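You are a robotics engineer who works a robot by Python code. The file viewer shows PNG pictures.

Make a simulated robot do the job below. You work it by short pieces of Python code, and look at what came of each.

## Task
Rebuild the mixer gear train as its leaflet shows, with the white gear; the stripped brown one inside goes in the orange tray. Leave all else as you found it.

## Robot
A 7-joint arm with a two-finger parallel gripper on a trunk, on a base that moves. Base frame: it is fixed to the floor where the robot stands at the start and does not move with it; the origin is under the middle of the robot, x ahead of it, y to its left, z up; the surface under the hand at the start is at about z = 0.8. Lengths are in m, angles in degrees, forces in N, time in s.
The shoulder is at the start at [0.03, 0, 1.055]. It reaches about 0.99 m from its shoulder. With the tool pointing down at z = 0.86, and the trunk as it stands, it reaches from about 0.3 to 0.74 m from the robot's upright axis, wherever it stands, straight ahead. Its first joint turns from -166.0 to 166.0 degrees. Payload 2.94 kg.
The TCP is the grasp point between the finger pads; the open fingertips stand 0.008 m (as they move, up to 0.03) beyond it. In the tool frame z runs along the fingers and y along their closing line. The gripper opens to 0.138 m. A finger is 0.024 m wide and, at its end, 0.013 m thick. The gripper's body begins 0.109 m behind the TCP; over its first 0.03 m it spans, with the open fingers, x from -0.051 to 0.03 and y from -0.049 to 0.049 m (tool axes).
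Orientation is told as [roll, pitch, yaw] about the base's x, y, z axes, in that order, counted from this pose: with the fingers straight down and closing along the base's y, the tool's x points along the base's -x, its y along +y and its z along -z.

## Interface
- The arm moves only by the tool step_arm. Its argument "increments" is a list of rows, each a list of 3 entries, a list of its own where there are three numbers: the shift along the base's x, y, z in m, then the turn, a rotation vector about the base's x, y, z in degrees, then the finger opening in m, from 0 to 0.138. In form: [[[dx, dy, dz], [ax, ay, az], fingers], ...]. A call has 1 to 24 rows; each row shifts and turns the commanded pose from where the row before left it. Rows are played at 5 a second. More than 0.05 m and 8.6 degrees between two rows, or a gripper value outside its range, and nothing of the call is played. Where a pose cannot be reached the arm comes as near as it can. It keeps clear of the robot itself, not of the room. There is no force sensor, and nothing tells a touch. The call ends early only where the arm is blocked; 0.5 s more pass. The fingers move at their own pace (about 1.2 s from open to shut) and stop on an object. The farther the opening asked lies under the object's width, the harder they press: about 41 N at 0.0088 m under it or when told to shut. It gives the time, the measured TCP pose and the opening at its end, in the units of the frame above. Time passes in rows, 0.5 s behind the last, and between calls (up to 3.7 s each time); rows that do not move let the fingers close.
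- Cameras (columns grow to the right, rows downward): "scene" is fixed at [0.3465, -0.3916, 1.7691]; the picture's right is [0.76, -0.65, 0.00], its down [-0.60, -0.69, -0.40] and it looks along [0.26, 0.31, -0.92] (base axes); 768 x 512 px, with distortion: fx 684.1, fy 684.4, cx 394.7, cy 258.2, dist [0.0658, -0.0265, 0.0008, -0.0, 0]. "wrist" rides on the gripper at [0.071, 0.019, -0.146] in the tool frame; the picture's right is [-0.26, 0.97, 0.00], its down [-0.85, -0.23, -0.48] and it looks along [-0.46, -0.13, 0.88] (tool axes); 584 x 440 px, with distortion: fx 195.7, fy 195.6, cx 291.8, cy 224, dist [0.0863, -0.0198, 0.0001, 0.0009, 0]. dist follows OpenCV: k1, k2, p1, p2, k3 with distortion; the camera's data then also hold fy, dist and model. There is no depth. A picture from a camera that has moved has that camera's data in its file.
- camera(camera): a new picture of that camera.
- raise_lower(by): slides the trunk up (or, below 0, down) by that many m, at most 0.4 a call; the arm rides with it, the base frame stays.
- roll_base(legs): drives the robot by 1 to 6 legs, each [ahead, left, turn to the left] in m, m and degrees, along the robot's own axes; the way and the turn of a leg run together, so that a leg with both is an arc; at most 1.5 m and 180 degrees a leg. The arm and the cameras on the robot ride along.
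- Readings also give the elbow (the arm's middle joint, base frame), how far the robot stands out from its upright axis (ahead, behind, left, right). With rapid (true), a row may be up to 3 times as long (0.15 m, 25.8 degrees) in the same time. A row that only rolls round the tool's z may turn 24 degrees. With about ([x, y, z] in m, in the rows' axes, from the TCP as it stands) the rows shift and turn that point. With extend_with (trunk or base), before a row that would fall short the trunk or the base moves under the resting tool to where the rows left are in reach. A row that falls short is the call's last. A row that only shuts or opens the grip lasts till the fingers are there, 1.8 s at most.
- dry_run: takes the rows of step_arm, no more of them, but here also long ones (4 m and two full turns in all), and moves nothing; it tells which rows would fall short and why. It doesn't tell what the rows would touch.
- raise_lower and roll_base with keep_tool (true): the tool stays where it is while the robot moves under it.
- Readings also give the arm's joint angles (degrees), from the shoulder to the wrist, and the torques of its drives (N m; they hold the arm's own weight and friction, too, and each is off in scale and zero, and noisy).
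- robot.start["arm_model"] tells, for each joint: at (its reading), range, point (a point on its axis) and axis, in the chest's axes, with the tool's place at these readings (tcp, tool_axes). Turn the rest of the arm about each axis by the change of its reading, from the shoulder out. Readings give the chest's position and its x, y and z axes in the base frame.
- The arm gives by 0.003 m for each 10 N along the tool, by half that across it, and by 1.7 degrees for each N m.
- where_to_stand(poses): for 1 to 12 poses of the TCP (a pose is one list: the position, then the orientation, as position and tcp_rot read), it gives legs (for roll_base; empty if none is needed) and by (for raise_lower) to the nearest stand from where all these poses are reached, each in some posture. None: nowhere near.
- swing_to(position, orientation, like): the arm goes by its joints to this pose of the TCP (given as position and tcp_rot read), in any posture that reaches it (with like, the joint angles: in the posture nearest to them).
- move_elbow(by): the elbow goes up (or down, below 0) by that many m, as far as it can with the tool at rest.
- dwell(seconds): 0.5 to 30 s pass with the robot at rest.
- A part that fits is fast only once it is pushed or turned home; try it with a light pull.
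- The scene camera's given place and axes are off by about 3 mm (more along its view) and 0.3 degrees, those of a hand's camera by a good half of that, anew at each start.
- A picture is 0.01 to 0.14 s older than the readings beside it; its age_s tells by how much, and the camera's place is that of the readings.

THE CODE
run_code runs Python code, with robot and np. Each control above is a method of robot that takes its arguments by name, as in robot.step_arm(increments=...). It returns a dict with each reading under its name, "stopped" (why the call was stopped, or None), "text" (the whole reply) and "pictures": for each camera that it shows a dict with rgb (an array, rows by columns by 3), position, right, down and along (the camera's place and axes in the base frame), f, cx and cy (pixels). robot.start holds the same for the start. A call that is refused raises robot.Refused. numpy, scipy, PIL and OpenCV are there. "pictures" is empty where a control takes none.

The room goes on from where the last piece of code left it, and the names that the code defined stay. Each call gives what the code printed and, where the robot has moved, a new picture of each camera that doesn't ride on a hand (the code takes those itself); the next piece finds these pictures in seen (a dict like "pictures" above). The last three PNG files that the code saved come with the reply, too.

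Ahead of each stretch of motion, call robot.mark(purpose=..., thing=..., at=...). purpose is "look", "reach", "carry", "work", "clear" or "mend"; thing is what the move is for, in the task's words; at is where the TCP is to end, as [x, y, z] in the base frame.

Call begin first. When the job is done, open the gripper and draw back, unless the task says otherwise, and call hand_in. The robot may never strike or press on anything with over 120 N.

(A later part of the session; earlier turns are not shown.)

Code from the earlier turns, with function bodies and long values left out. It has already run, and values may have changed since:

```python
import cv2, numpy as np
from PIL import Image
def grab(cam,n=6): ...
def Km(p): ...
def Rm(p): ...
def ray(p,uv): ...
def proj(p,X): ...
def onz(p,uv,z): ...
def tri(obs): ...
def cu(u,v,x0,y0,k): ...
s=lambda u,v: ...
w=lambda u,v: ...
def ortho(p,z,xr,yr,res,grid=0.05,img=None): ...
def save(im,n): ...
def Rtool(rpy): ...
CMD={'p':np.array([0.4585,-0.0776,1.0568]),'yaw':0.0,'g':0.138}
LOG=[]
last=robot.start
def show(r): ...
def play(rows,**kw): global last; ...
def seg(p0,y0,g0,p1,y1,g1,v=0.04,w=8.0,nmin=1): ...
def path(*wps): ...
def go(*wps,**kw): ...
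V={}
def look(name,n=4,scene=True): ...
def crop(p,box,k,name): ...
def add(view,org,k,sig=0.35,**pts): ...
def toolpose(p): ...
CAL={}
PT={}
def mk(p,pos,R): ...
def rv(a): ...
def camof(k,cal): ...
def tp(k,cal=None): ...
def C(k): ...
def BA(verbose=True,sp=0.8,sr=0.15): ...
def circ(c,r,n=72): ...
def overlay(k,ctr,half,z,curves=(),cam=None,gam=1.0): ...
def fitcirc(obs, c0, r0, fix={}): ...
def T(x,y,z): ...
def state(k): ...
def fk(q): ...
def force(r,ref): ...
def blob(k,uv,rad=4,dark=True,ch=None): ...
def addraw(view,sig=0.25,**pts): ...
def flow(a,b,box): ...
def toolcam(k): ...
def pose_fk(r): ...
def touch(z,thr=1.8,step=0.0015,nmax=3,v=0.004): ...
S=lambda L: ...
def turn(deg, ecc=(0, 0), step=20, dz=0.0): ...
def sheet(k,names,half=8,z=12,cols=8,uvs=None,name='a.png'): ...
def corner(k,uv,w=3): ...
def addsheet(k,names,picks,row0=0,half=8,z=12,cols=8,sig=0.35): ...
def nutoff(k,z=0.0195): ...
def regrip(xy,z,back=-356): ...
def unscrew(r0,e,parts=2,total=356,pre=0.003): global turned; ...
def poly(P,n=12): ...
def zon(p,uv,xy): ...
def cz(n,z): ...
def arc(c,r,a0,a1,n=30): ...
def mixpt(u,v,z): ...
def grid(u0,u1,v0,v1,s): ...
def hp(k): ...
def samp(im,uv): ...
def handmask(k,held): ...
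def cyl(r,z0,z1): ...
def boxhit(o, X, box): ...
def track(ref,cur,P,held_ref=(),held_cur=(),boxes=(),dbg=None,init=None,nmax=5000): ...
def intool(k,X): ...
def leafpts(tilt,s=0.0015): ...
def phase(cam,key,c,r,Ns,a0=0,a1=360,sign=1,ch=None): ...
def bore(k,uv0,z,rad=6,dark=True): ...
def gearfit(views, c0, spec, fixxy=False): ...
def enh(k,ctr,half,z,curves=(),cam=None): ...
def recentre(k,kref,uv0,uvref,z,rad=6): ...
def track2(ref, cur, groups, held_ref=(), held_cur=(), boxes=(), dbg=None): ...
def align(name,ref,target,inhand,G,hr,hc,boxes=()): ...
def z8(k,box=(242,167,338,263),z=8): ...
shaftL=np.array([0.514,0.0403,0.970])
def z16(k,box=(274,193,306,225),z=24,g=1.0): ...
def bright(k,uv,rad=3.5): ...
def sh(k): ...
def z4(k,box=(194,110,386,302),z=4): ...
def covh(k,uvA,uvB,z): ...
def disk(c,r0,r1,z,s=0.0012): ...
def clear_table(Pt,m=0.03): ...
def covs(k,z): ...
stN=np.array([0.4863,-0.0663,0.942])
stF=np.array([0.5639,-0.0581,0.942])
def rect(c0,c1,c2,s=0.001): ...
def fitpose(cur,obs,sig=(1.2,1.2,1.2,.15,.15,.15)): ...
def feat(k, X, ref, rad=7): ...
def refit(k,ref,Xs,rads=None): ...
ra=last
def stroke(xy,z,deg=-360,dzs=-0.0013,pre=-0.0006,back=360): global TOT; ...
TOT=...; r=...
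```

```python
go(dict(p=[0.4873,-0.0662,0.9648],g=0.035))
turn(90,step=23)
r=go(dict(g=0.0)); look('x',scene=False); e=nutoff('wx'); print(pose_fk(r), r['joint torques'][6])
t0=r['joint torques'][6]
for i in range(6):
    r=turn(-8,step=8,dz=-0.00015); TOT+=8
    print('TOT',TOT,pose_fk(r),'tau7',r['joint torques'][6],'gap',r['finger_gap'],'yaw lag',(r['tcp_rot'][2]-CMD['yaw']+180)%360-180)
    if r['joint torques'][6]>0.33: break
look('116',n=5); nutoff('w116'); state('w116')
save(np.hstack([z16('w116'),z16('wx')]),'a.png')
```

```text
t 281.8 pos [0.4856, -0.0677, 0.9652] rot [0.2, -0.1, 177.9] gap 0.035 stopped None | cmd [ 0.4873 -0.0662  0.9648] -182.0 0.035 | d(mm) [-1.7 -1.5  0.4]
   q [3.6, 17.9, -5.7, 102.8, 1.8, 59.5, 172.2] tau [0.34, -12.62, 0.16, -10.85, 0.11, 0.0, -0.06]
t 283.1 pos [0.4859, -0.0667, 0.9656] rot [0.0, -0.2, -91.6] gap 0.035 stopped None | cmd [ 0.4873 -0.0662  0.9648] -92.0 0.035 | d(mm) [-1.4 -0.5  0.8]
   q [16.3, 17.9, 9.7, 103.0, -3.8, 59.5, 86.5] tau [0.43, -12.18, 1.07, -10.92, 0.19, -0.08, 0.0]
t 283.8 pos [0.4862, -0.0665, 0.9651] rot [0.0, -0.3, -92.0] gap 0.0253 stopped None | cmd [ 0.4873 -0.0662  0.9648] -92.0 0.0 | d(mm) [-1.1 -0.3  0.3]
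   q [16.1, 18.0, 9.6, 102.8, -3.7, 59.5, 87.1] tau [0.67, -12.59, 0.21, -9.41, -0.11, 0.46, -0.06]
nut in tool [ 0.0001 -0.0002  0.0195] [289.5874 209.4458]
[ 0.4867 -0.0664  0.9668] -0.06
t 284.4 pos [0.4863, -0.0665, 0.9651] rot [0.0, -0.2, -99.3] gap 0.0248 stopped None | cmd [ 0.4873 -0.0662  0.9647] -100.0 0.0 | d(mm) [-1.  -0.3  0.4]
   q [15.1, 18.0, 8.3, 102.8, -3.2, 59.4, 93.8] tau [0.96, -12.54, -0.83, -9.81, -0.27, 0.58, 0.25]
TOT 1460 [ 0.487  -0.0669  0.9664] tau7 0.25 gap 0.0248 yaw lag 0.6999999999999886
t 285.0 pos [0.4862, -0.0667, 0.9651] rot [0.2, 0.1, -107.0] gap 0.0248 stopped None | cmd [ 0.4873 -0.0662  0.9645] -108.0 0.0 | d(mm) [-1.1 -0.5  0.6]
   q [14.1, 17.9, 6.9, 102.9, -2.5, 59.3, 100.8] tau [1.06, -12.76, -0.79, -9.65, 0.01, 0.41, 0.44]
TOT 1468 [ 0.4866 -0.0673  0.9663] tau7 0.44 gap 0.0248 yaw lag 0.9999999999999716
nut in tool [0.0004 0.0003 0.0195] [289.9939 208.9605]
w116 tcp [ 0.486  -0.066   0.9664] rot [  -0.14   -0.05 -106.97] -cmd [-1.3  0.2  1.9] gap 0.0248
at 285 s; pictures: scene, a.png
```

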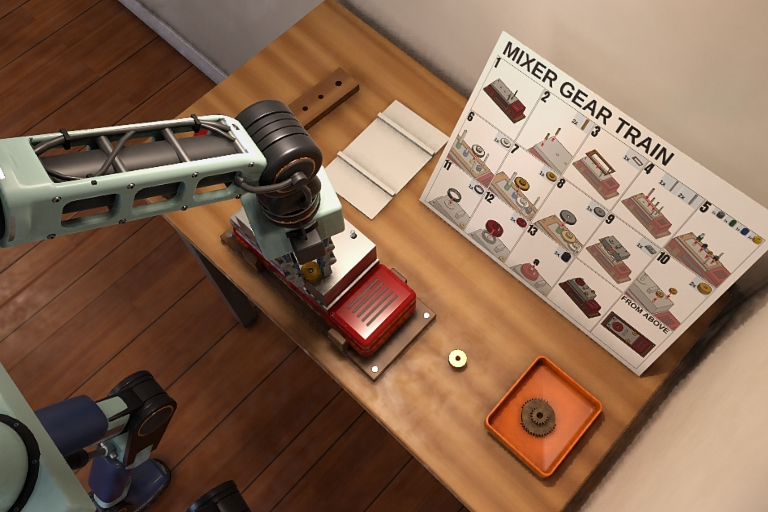

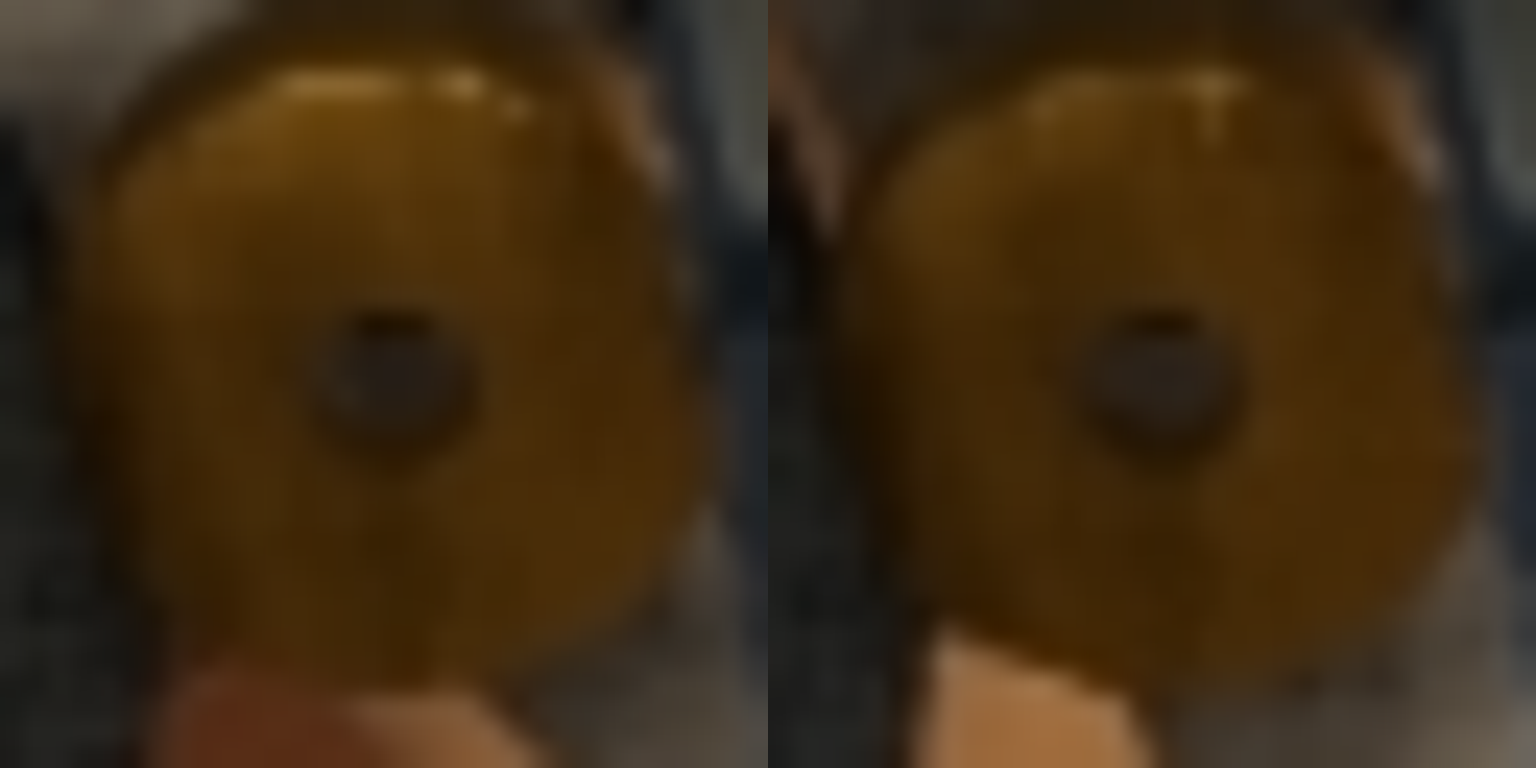

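```python
ra=last; z0=pose_fk(last)[2]
r=go(dict(p=[CMD['p'][0],CMD['p'][1],0.9705],yaw=CMD['yaw']+0.8,v=0.003)); F=force(r,ra); print(pose_fk(r),pose_fk(r)[2]-z0)
look('117',n=5,scene=False); nutoff('w117')
save(np.hstack([z8('w117'),z8('w116')]),'a.png')
```

```text
t 285.6 pos [0.4862, -0.0667, 0.9651] rot [0.1, 0.3, -107.2] gap 0.0248 stopped None | cmd [ 0.4873 -0.0662  0.9705] -107.2 0.0 | d(mm) [-1.1 -0.5 -5.4]
   q [14.1, 17.6, 6.9, 103.1, -2.4, 59.2, 100.9] tau [0.33, -17.02, -0.08, -13.44, -0.04, 1.29, -0.16]
   force by hand on thing ~ [-0.1  1.2 10.3] tau7 -0.6
[ 0.4861 -0.0668  0.9675] 0.0012884152589550668
nut in tool [0.0005 0.0007 0.0195] [290.3167 208.7766]
at 286 s; pictures: scene, a.png
```

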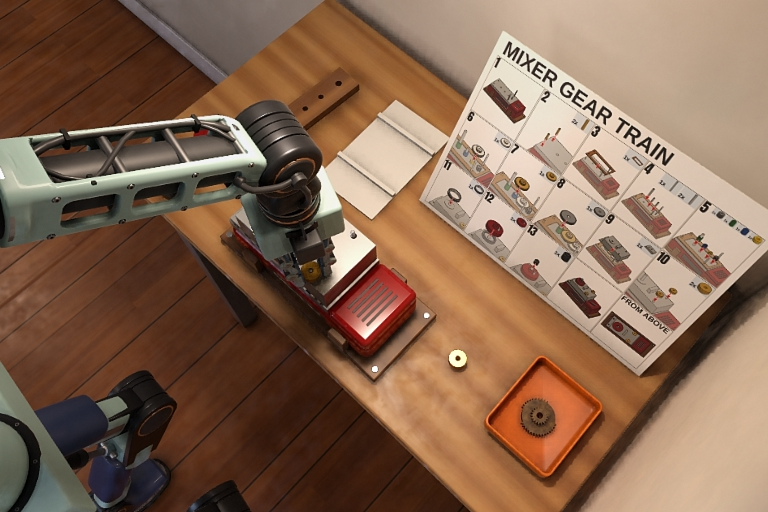

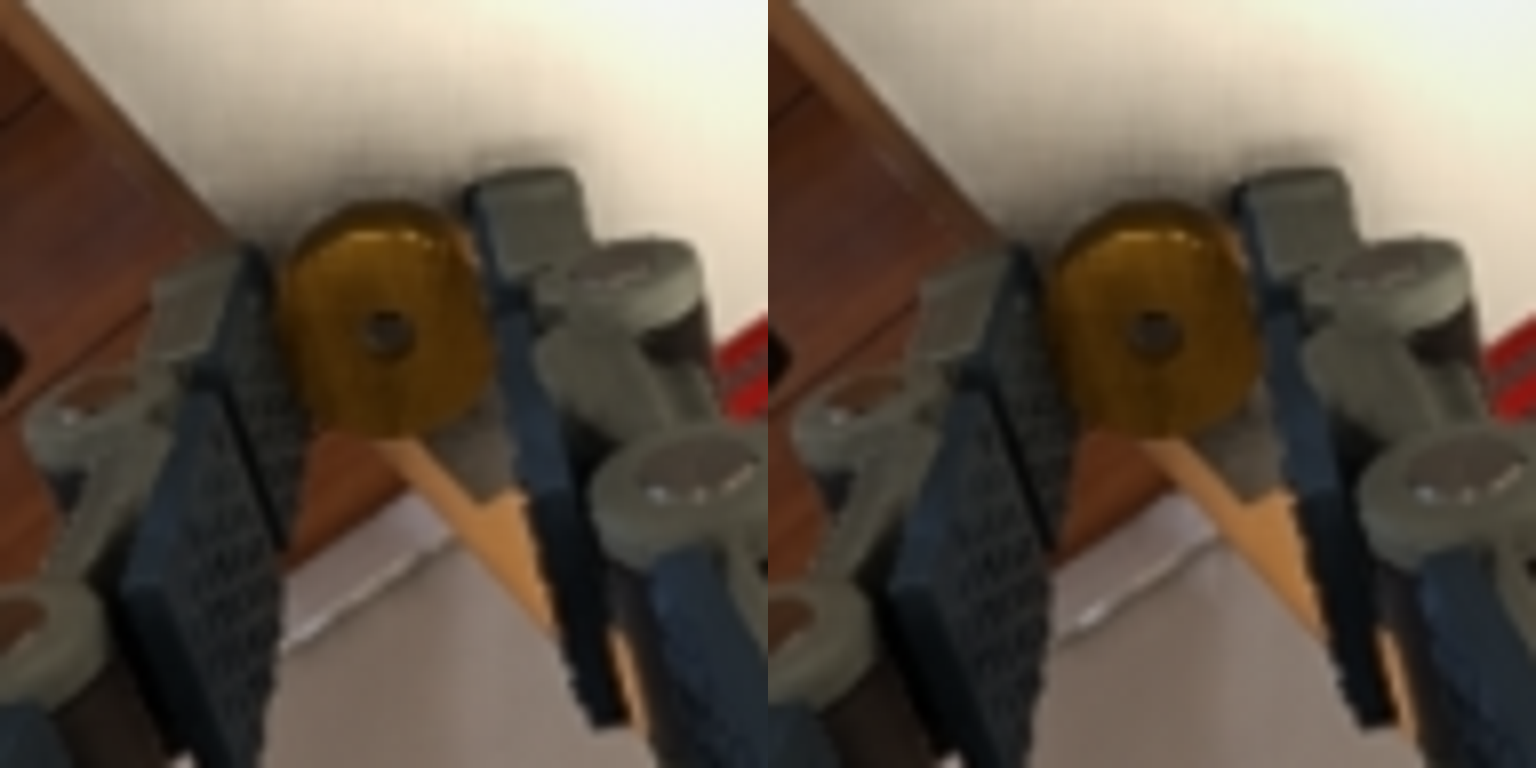

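```python
robot.mark(purpose='clear',thing='thumb nut',at=[0.488,-0.067,0.99])
go(dict(p=[0.4873,-0.0662,0.9665]),dict(g=0.04),dict(p=[0.488,-0.067,0.988],v=0.02))
robot.mark(purpose='reach',thing='thumb nut',at=[0.585,-0.26,0.8335])
go(dict(p=[0.50,-0.10,0.995],yaw=-102),dict(p=[0.545,-0.19,0.975],yaw=-93),dict(p=[0.58,-0.252,0.91],yaw=-86),dict(p=[0.585,-0.2595,0.862],yaw=-84,v=0.03))
look('118',n=5)
print(pose_fk(last)); zt=pose_fk(last)[2]-0.8138
uv=proj(C('w118'),np.array([0.585,-0.2595,0.8138]))[0]
a=bore('w118',uv,zt,4.5); print(a,uv)
save(np.hstack([z4('w118'),z4('w38')]),'a.png')
save(np.hstack([overlay('s118',stN,32,12),overlay('s23',stN,32,12)]),'b.png')
```

```text
t 287.0 pos [0.4868, -0.0678, 0.9887] rot [0.2, 0.3, -107.2] gap 0.0401 stopped None | cmd [ 0.488 -0.067  0.988] -107.2 0.04 | d(mm) [-1.2 -0.8  0.7]
   q [14.1, 16.4, 6.7, 100.8, -2.1, 62.8, 100.5] tau [0.09, -12.16, 0.62, -11.5, 0.14, -0.01, -0.02]
t 289.4 pos [0.5842, -0.2609, 0.8605] rot [0.0, 0.0, -84.1] gap 0.0401 stopped None | cmd [ 0.585  -0.2595  0.862 ] -84.0 0.04 | d(mm) [-0.8 -1.4 -1.5]
   q [28.8, 47.9, 6.4, 70.9, -5.5, 61.6, 62.2] tau [-0.12, -19.47, 0.72, -11.05, 0.02, -0.02, 0.01]
[ 0.5848 -0.2603  0.8622]
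[0.0009 0.0013 0.0484] [292.5299 198.0358]
s118 crop org (278, 238) zoom 12
s23 crop org (278, 238) zoom 12
at 289 s; pictures: scene, a.png, b.png
```

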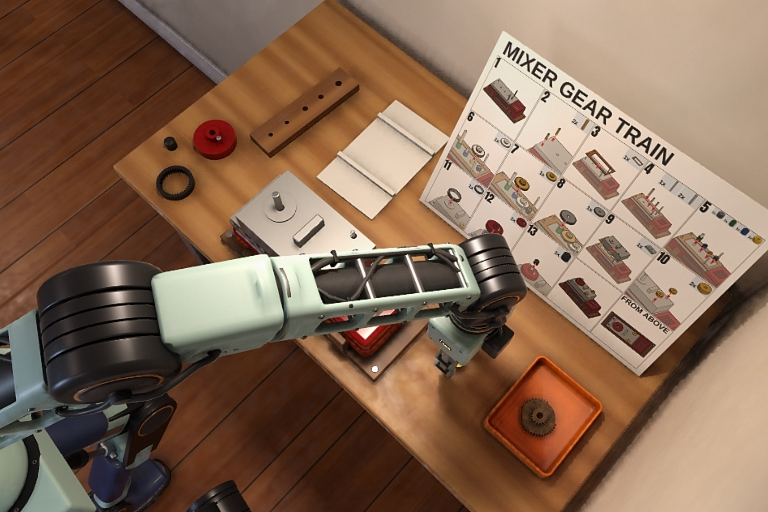

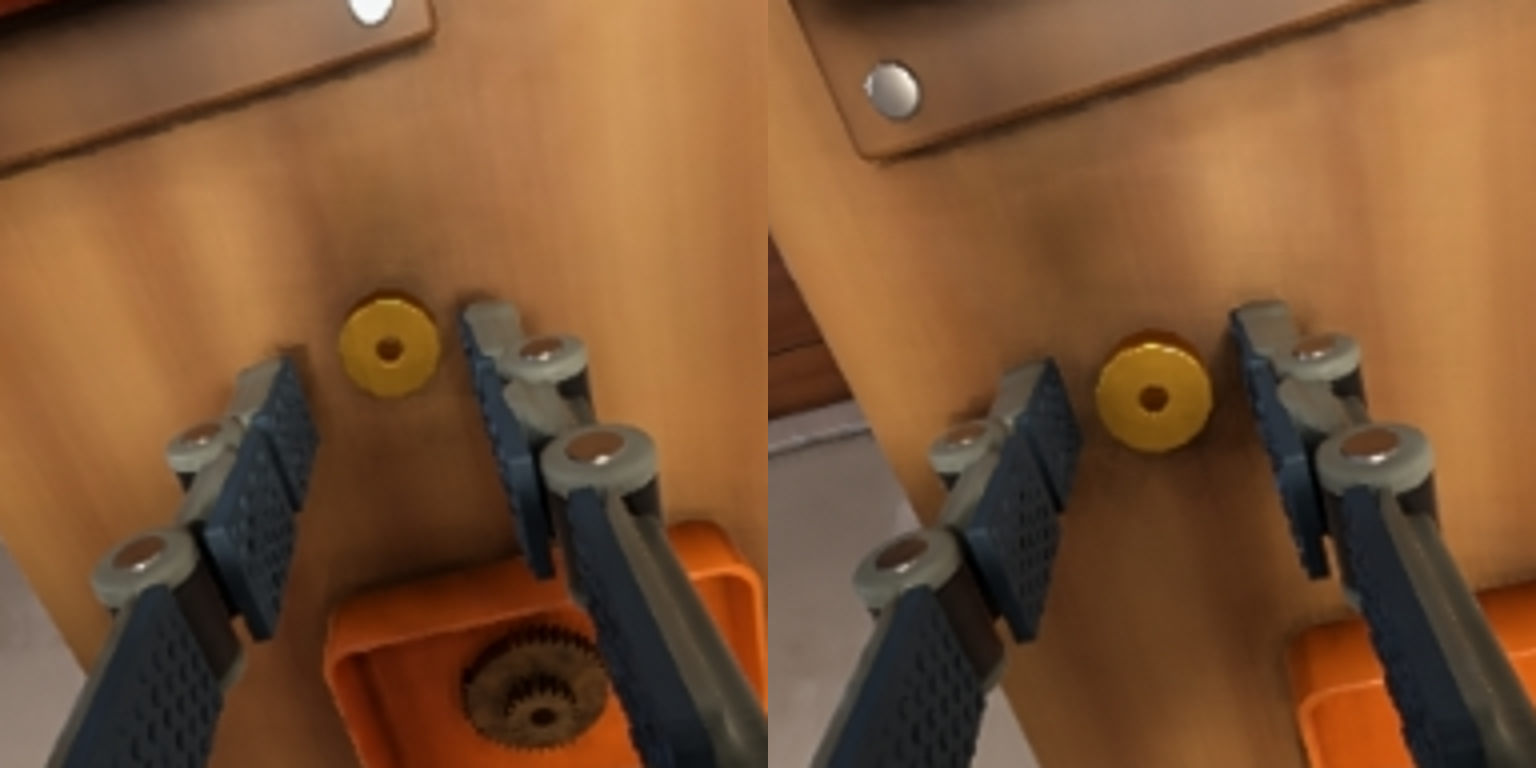

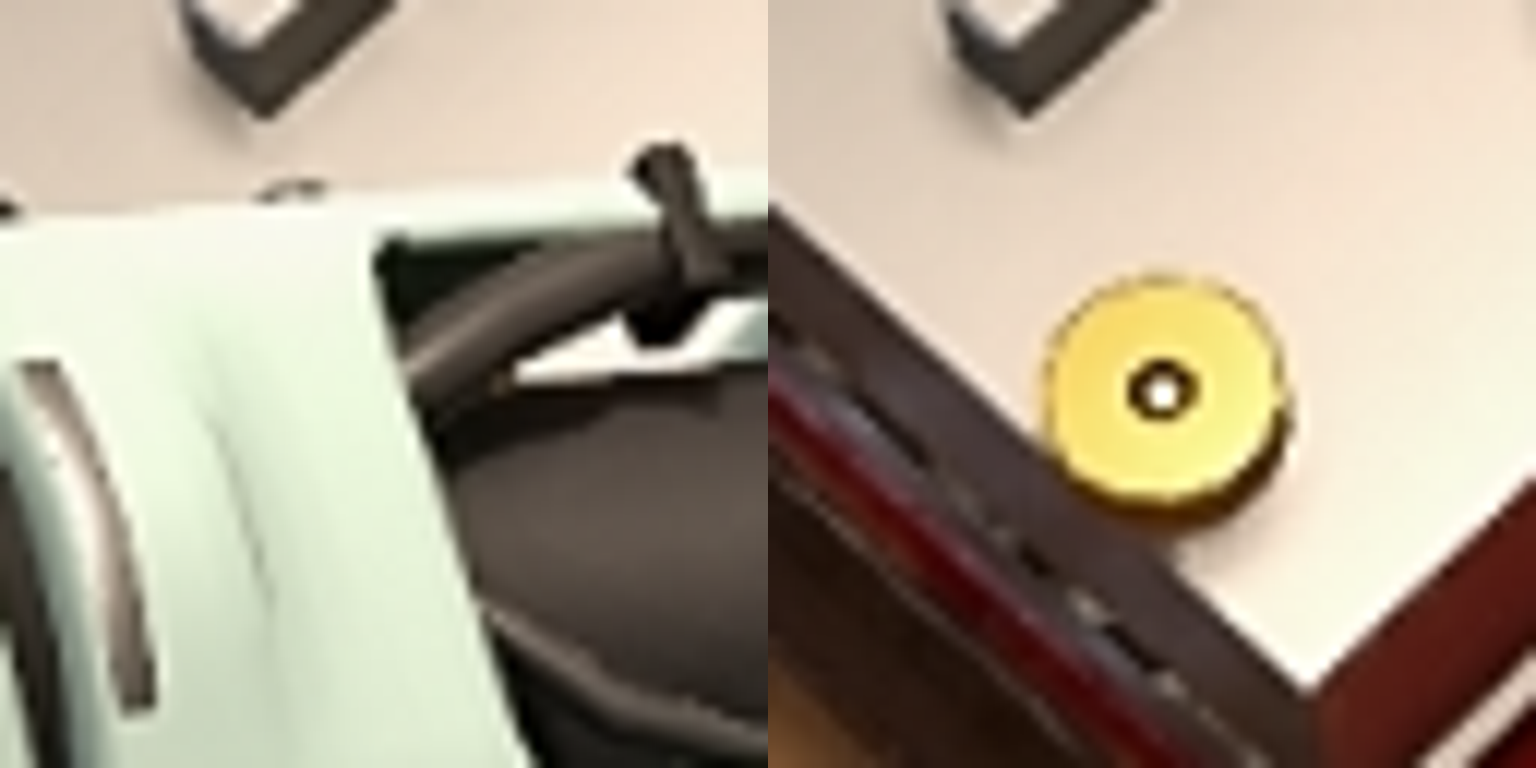

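```python
dv=Rtool([0,0,CMD['yaw']])@np.r_[a[:2]-[0.0003,0.0002],0]
go(dict(p=[CMD['p'][0]+dv[0],CMD['p'][1]+dv[1],0.8337],g=0.036,v=0.012))
look('119',n=5,scene=False); e=nutoff('w119'); print(pose_fk(last))
dv=Rtool([0,0,CMD['yaw']])@np.r_[e[:2]-[0.0003,0.0002],0]; print(dv)
if np.linalg.norm(dv)<0.004:
    go(dict(d=dv*0.9,g=0.032),dict(g=0.0))
    look('120',n=5,scene=False); e=nutoff('w120'); print(pose_fk(last))
    save(np.hstack([z8('w120'),z8('w37')]),'a.png')
    if abs(last['finger_gap']-0.0255)<0.002 and np.linalg.norm(e[:2])<0.002:
        robot.mark(purpose='carry',thing='thumb nut',at=[0.5637,-0.0581,0.970])
        p=CMD['p']
        go(dict(p=[p[0],p[1]+0.002,0.87],yaw=-80,v=0.025),dict(p=[0.58,-0.225,0.95],yaw=-72),dict(p=[0.57,-0.13,1.003],yaw=-60),dict(p=[0.5637,-0.0581,1.003],yaw=-50))
        look('121',n=5); e=nutoff('w121'); print(pose_fk(last))
        save(np.hstack([overlay('w121',stF,32,12,[circ(stF,0.003,16),circ(stF-[0,0,0.0124],0.0045,16)]),overlay('s121',stN,32,12)]),'b.png')
        save(np.array(Image.fromarray(V['w121']['rgb']).resize((1168,880),Image.BICUBIC)),'c.png')
```

```text
t 290.4 pos [0.5858, -0.2594, 0.8343] rot [-0.1, -0.1, -84.1] gap 0.0359 stopped None | cmd [ 0.586  -0.2588  0.8337] -84.0 0.036 | d(mm) [-0.2 -0.6  0.6]
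   q [28.4, 50.1, 6.0, 71.6, -5.5, 58.7, 62.4] tau [1.04, -19.35, 0.93, -10.61, 0.13, -0.02, -0.07]
nut in tool [ 0.     -0.0004  0.0195] [289.3663 209.5378]
[ 0.5862 -0.2588  0.8345]
[-0.0005 -0.0003  0.    ]
t 291.5 pos [0.5851, -0.2611, 0.834] rot [0.0, -0.1, -84.1] gap 0.0249 stopped None | cmd [ 0.5855 -0.2591  0.8337] -84.0 0.0 | d(mm) [-0.4 -2.   0.3]
   q [28.5, 50.0, 6.0, 71.7, -5.5, 58.7, 62.3] tau [0.1, -19.04, 0.95, -11.05, 0.1, 0.0, -0.03]
nut in tool [0.0014 0.0002 0.0195] [289.5256 208.0488]
[ 0.5854 -0.2596  0.8351]
t 294.0 pos [0.5645, -0.0571, 1.0024] rot [-0.3, 0.0, -49.6] gap 0.0249 stopped None | cmd [ 0.5637 -0.0581  1.003 ] -50.0 0.0 | d(mm) [ 0.8  1.  -0.6]
   q [18.3, 28.4, 17.7, 81.9, -8.9, 71.2, 49.9] tau [0.31, -15.61, 1.95, -12.41, 0.15, 0.05, -0.08]
nut in tool [0.0009 0.0002 0.0195] [289.7633 208.5262]
[ 0.5648 -0.057   1.0027]
w121 crop org (257, 162) zoom 12
s121 crop org (278, 238) zoom 12
at 294 s; pictures: scene, a.png, b.png, c.png
```

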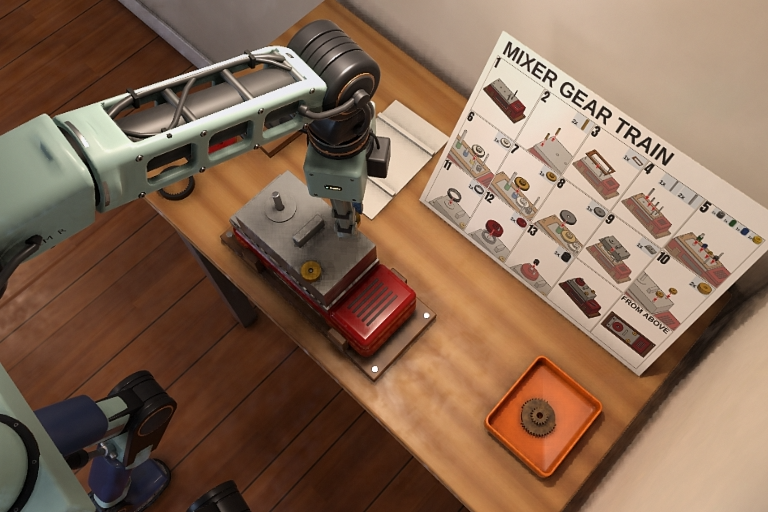

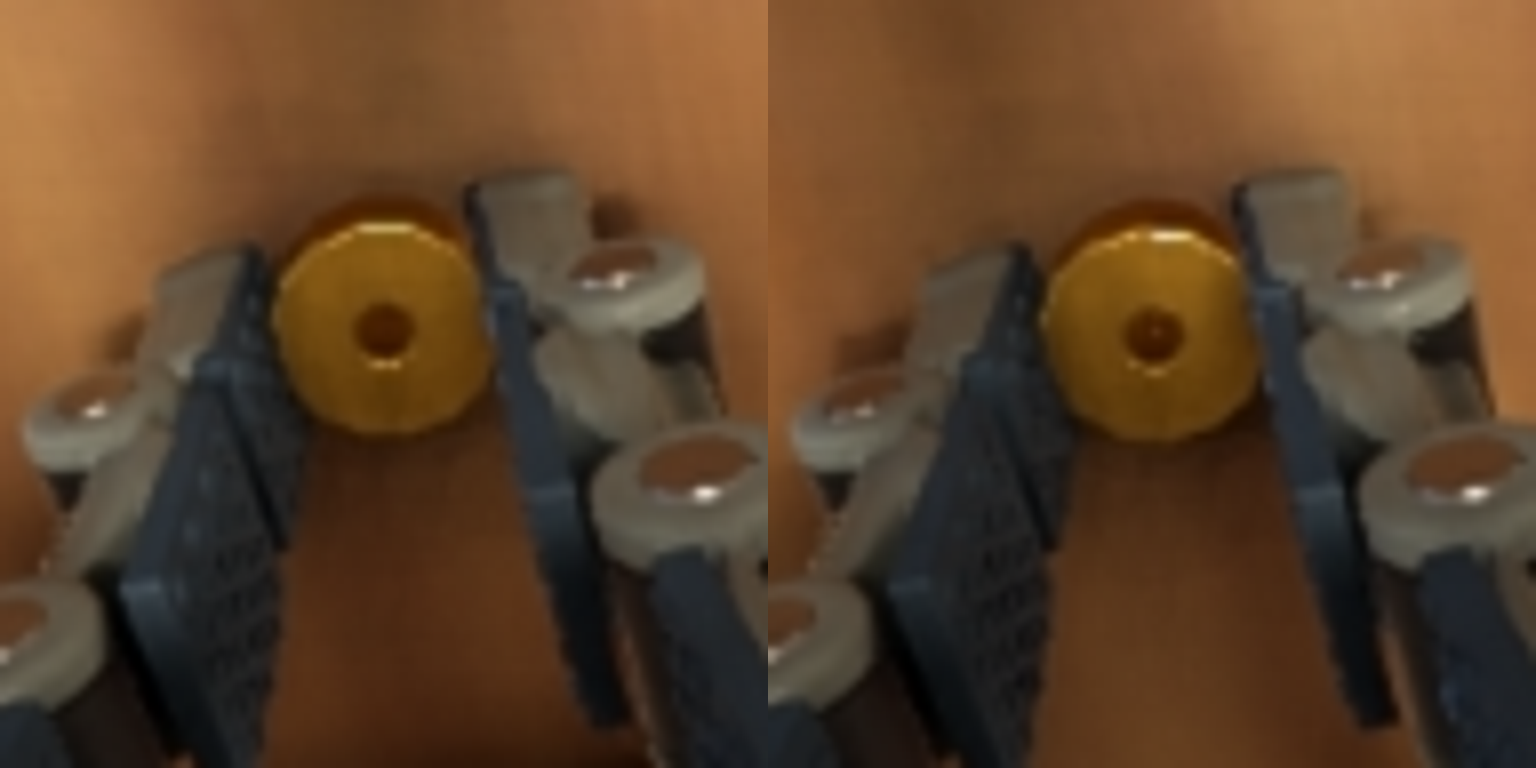

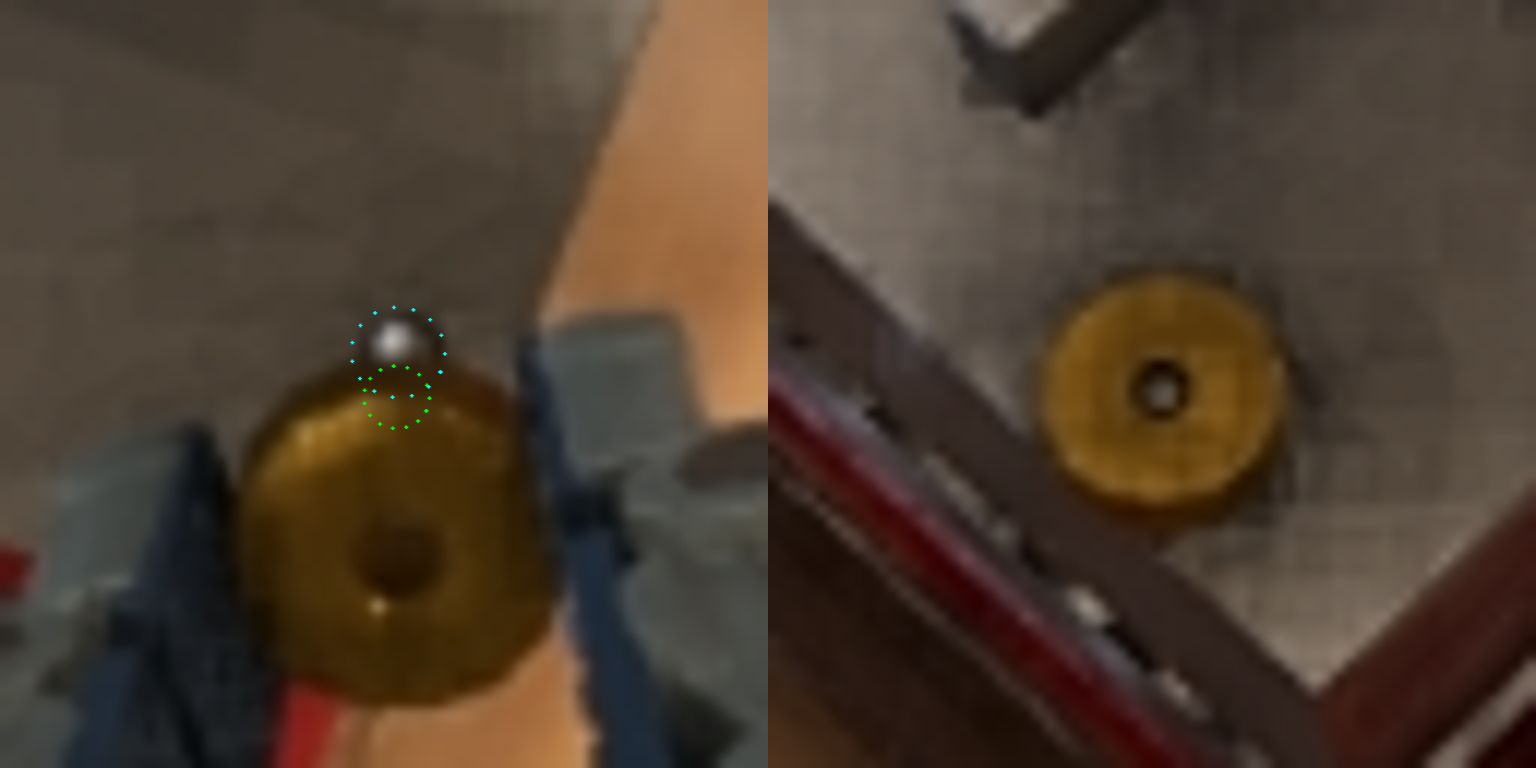

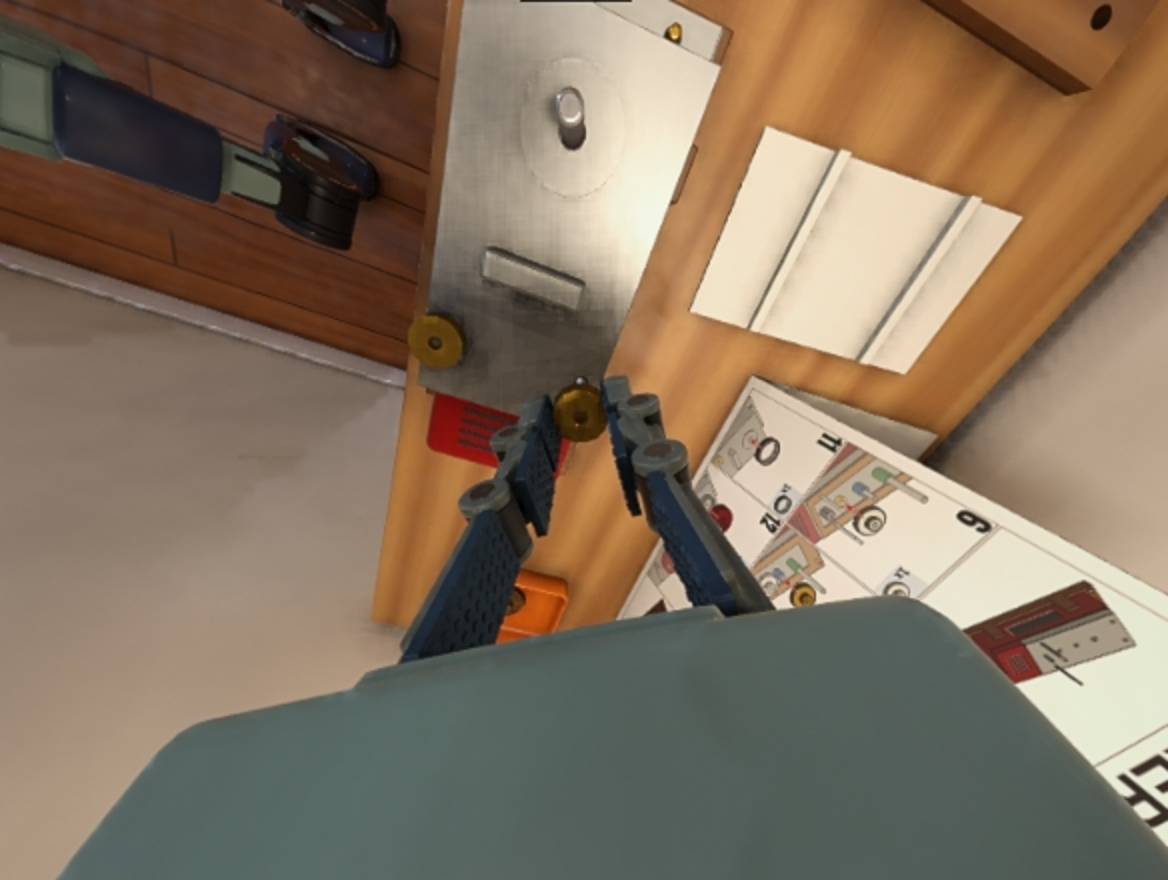

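```python
state('w121')
CAL.pop('w121',None)
dow=PT['dowFt']
ims=[overlay('w121',X,16,15,[circ(X,r_,16)]) for X,r_ in ((stN+[0,0,0.0025],0.0035),(shaftL,0.0045),(stF-[0,0,0.0124],0.0045))]
ims2=[overlay('w121',X,16,15,[circ(X,r_,16)]) for X,r_ in ((PT['h1'],0.004),(PT['matNR'],0.0005),(PT['leafBL'],0.0005))]
save(np.vstack([np.hstack(ims),np.hstack(ims2)]),'a.png')
print(intool('w121',stF))
```

```text
w121 tcp [ 0.5645 -0.0575  1.0017] rot [ -0.38   0.01 -49.63] -cmd [ 0.8  0.6 -1.3] gap 0.0249
w121 crop org (200, 154) zoom 15
w121 crop org (267, 35) zoom 15
w121 crop org (273, 174) zoom 15
w121 crop org (429, -84) zoom 15
w121 crop org (327, 139) zoom 15
w121 crop org (359, 171) zoom 15
[-0.0001 -0.0004  0.0597]
at 294 s; pictures: a.png
```

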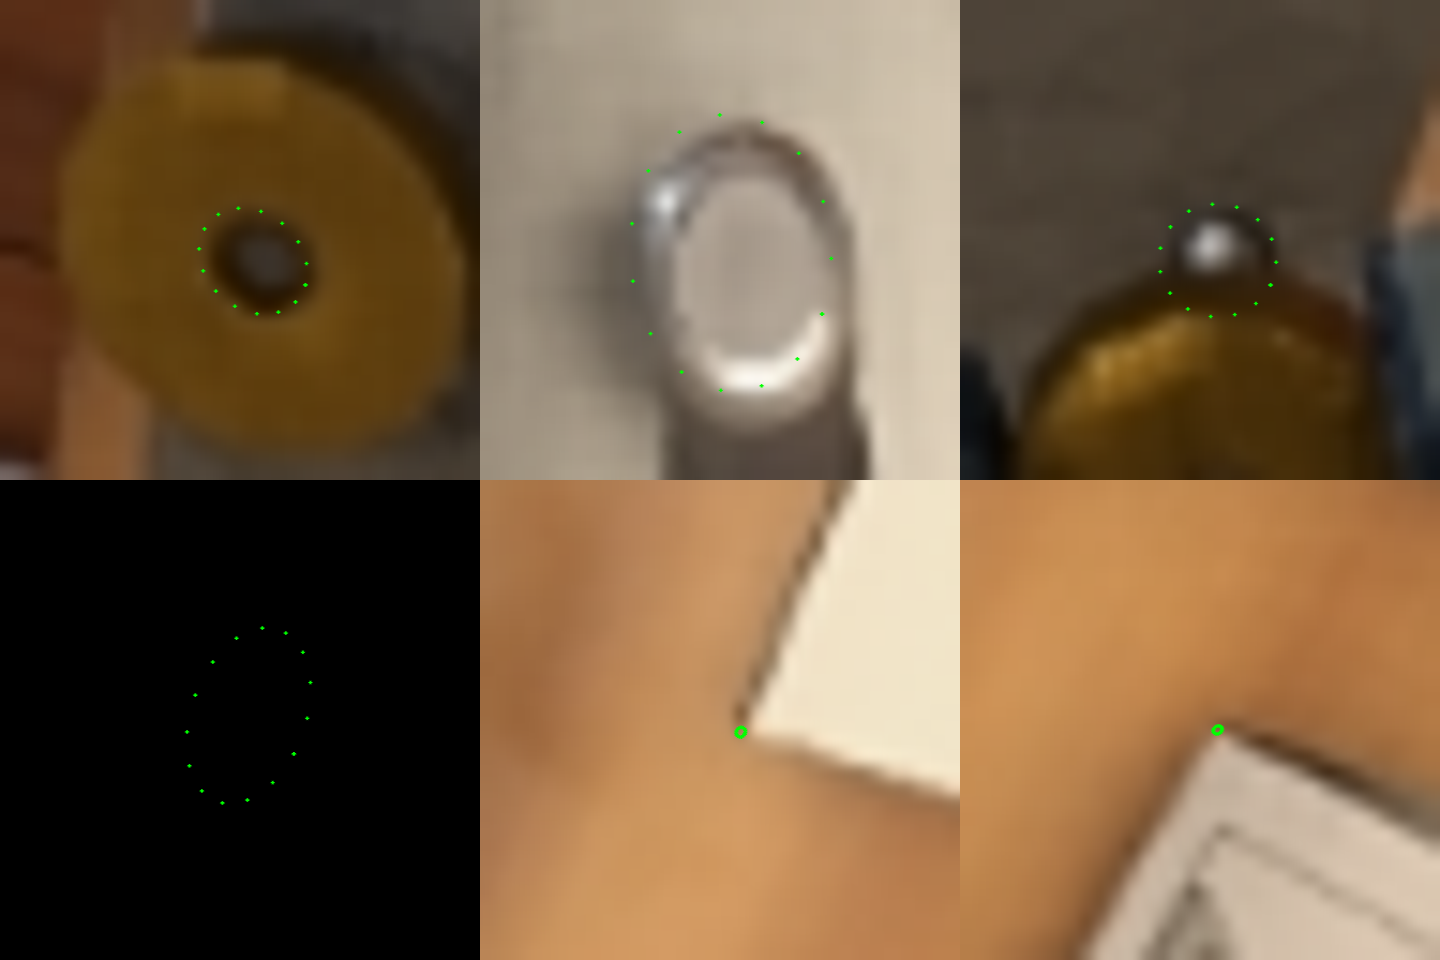

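```python
o=[(stN+[0,0,0.0025],cu(263,265,200,154,15),0.3),(shaftL,cu(747-480,265,267,35,15),0.4),(stF-[0,0,0.0124]+[0.0004,-0.0004,0],cu(1220-960,260,273,174,15),0.6),(PT['matNR'],cu(742-480,735-480,327,139,15),0.7),(PT['leafBL'],cu(1219-960,730-480,359,171,15),0.7)]
fitpose('w121',o); state('w121')
OBF=[onz(C('w121'),uv,X[2]) for X,uv,s in (o[0],o[1],o[3],o[4])]
inh=np.array([0.0005,0.0001])
s_=intool('w121',stF); dv=Rtool([0,0,CMD['yaw']])@np.r_[s_[:2]-inh,0]; print(s_,dv*1000)
go(dict(p=[CMD['p'][0]+dv[0],CMD['p'][1]+dv[1],0.981],v=0.008))
look('122',n=5); refit('w122','w121',OBF,[7,9,6,6]); e=nutoff('w122',0.0205); s_=intool('w122',stF); print(s_)
dv=Rtool([0,0,CMD['yaw']])@np.r_[(s_-e)[:2],0]; print(dv*1000)
save(np.hstack([overlay('w122',X,16,15,[circ(X,r_,16)]) for X,r_ in ((stN+[0,0,0.0025],0.0035),(shaftL,0.0045),(stF,0.003))]),'a.png')
```

```text
fit [-0.61 -0.01  0.34  0.01 -0.03  0.03] res [ 0.  -0.4 -0.4 -0.   0.7  1.   0.1 -0.1 -0.   0.1]
w121 tcp [ 0.5639 -0.0575  1.002 ] rot [ -0.35  -0.01 -49.6 ] -cmd [ 0.2  0.6 -1. ] gap 0.0249
[-0.0005  0.      0.06  ] [ 0.5445 -0.7943  0.    ]
t 295.0 pos [0.5639, -0.0598, 0.983] rot [-0.2, 0.1, -49.7] gap 0.0249 stopped None | cmd [ 0.5642 -0.0589  0.981 ] -50.0 0.0 | d(mm) [-0.3 -0.9  2. ]
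   q [18.5, 29.2, 17.3, 84.1, -9.0, 68.2, 49.9] tau [0.31, -15.97, 1.33, -11.7, 0.17, 0.03, -0.12]
fit [ 0.07 -0.71 -0.16 -0.02 -0.    0.07] res [ 0.6  0.3 -0.3 -0.2 -0.1 -0.3 -0.2  0.4]
w122 tcp [ 0.5632 -0.0596  0.9815] rot [ -0.28   0.04 -49.75] -cmd [-1.1 -0.7  0.5] gap 0.0249
nut in tool [-0.0013 -0.0002  0.0205] [289.9449 210.2914]
[0.0007 0.0018 0.0395]
[0.2426 2.7426 0.    ]
w122 crop org (194, 158) zoom 15
w122 crop org (269, 22) zoom 15
w122 crop org (275, 184) zoom 15
at 295 s; pictures: scene, a.png
```

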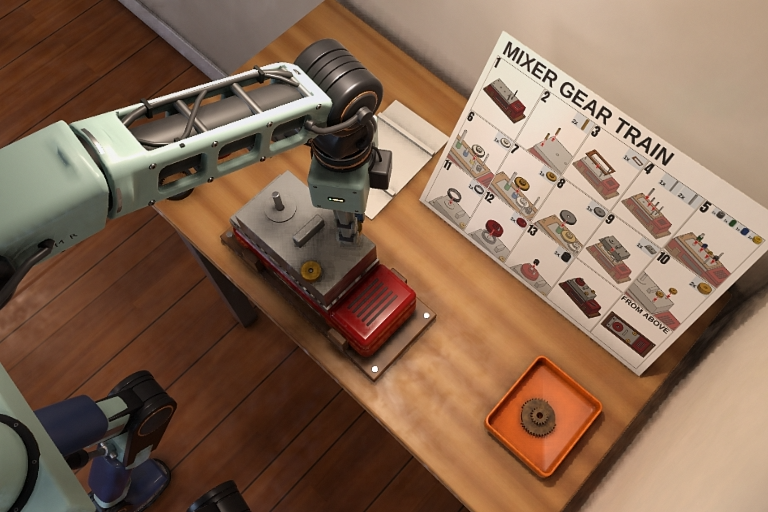

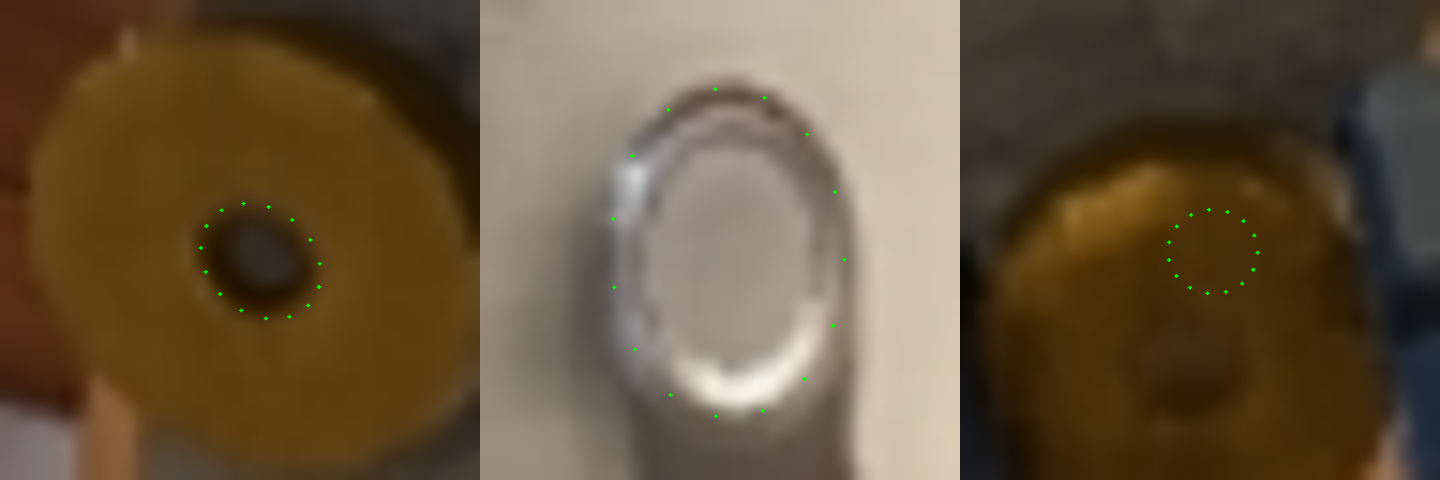

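```python
inh=nutoff('w120',0.021)[:2]
dv=Rtool([0,0,CMD['yaw']])@np.r_[s_[:2]-inh,0]; print(dv*1000)
go(dict(d=dv*0.85+[0,0,-0.0015],n=2))
look('123',n=5); refit('w123','w122',OBF,[7,9,6,6]); s_=intool('w123',stF); print(s_)
dv=Rtool([0,0,CMD['yaw']])@np.r_[s_[:2]-inh,0]; print(dv*1000)
```

```text
nut in tool [ 0.0008 -0.      0.021 ] [289.5256 208.0488]
[1.4429 1.0493 0.    ]
t 295.7 pos [0.5642, -0.0598, 0.9805] rot [-0.2, 0.1, -49.7] gap 0.0249 stopped None | cmd [ 0.5655 -0.058   0.9795] -50.0 0.0 | d(mm) [-1.3 -1.8  1. ]
   q [18.3, 29.5, 17.3, 84.0, -9.1, 68.0, 50.1] tau [-0.15, -15.0, 1.28, -11.8, 0.05, -0.04, 0.01]
fit [-0.13 -0.35  0.75 -0.01 -0.   -0.03] res [-0.2  0.1  0.1 -0.   0.3 -0.  -0.2  0.2]
w123 tcp [ 0.5641 -0.0587  0.9797] rot [ -0.28   0.07 -49.8 ] -cmd [-1.4 -0.7  0.2] gap 0.0249
[0.0005 0.0005 0.0377]
[0.5384 0.1157 0.    ]
at 296 s; pictures: scene
```

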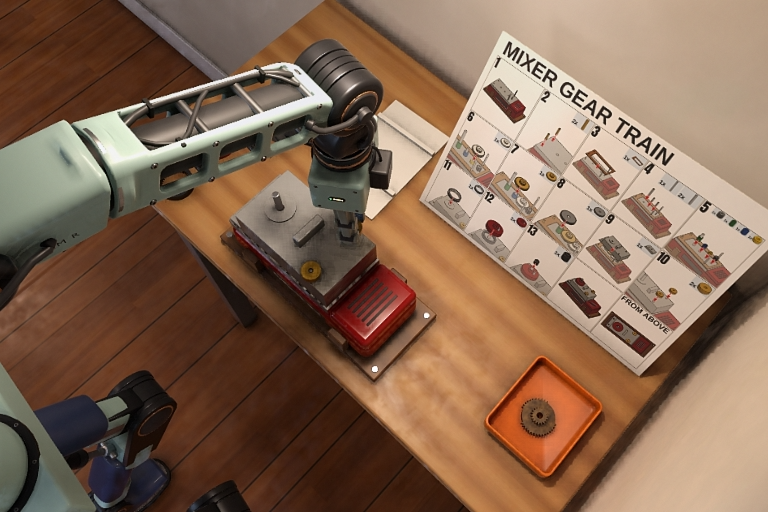

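```python
ra=last
r=go(dict(d=[0.0002,0.0001,-0.005],v=0.002)); F=force(r,ra); print(pose_fk(r))
if F[2]>-3.5:
    r=go(dict(d=[0,0,-0.004],v=0.002)); F=force(r,ra); print(pose_fk(r))
for i in range(2):
    if F[2]<-3.5: break
    r=go(dict(d=[0,0,-0.002])); F=force(r,ra); print(pose_fk(r))
look('124',n=5); refit('w124','w123',OBF,[7,9,6,6]); s_=intool('w124',stF); print(s_)
save(np.hstack([z16('w124'),z16('w123')]),'a.png')
```

```text
t 296.4 pos [0.5639, -0.0585, 0.9761] rot [-0.2, 0.1, -49.7] gap 0.0249 stopped None | cmd [ 0.5657 -0.0579  0.9745] -50.0 0.0 | d(mm) [-1.8 -0.6  1.6]
   q [18.3, 29.7, 17.2, 84.3, -9.1, 67.6, 50.1] tau [0.11, -15.34, 1.75, -11.57, 0.1, -0.05, -0.07]
   force by hand on thing ~ [-0.7  0.2  0.6] tau7 -0.08
[ 0.5648 -0.0589  0.9762]
t 297.1 pos [0.5648, -0.0587, 0.9709] rot [-0.2, 0.1, -49.7] gap 0.0249 stopped None | cmd [ 0.5657 -0.0579  0.9705] -50.0 0.0 | d(mm) [-0.9 -0.8  0.4]
   q [18.2, 29.9, 17.1, 84.6, -9.2, 67.0, 50.2] tau [0.19, -15.06, 1.13, -11.44, 0.06, -0.03, -0.07]
   force by hand on thing ~ [-0.7 -0.3  0. ] tau7 -0.08
[ 0.5655 -0.0588  0.9726]
t 297.5 pos [0.5652, -0.0586, 0.9705] rot [-0.3, 0.1, -49.7] gap 0.0249 stopped None | cmd [ 0.5657 -0.0579  0.9685] -50.0 0.0 | d(mm) [-0.5 -0.7  2. ]
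   q [18.2, 30.0, 17.1, 84.8, -9.2, 66.8, 50.2] tau [-0.21, -15.82, 1.61, -13.35, 0.34, -0.53, 0.02]
   force by hand on thing ~ [2.5 0.1 1.4] tau7 0.01
[ 0.565  -0.0585  0.9705]
t 297.9 pos [0.5652, -0.0586, 0.9705] rot [-0.2, 0.1, -49.7] gap 0.0249 stopped None | cmd [ 0.5657 -0.0579  0.9665] -50.0 0.0 | d(mm) [-0.5 -0.7  4. ]
   q [18.2, 30.0, 17.1, 84.8, -9.2, 66.7, 50.2] tau [0.57, -14.09, 1.41, -9.66, 0.28, -0.33, -0.11]
   force by hand on thing ~ [-2.  -0.1 -2.1] tau7 -0.12
[ 0.5654 -0.0585  0.9705]
fit [ 0.28  0.41 -0.67 -0.01 -0.04  0.02] res [ 0.4 -0.1 -0.2 -0.1  0.1  0.4 -0.1 -0.2]
w124 tcp [ 0.5641 -0.0584  0.9703] rot [ -0.26   0.02 -49.74] -cmd [-1.6 -0.5  3.8] gap 0.0249
[0.0003 0.0002 0.0283]
at 298 s; pictures: scene, a.png
```

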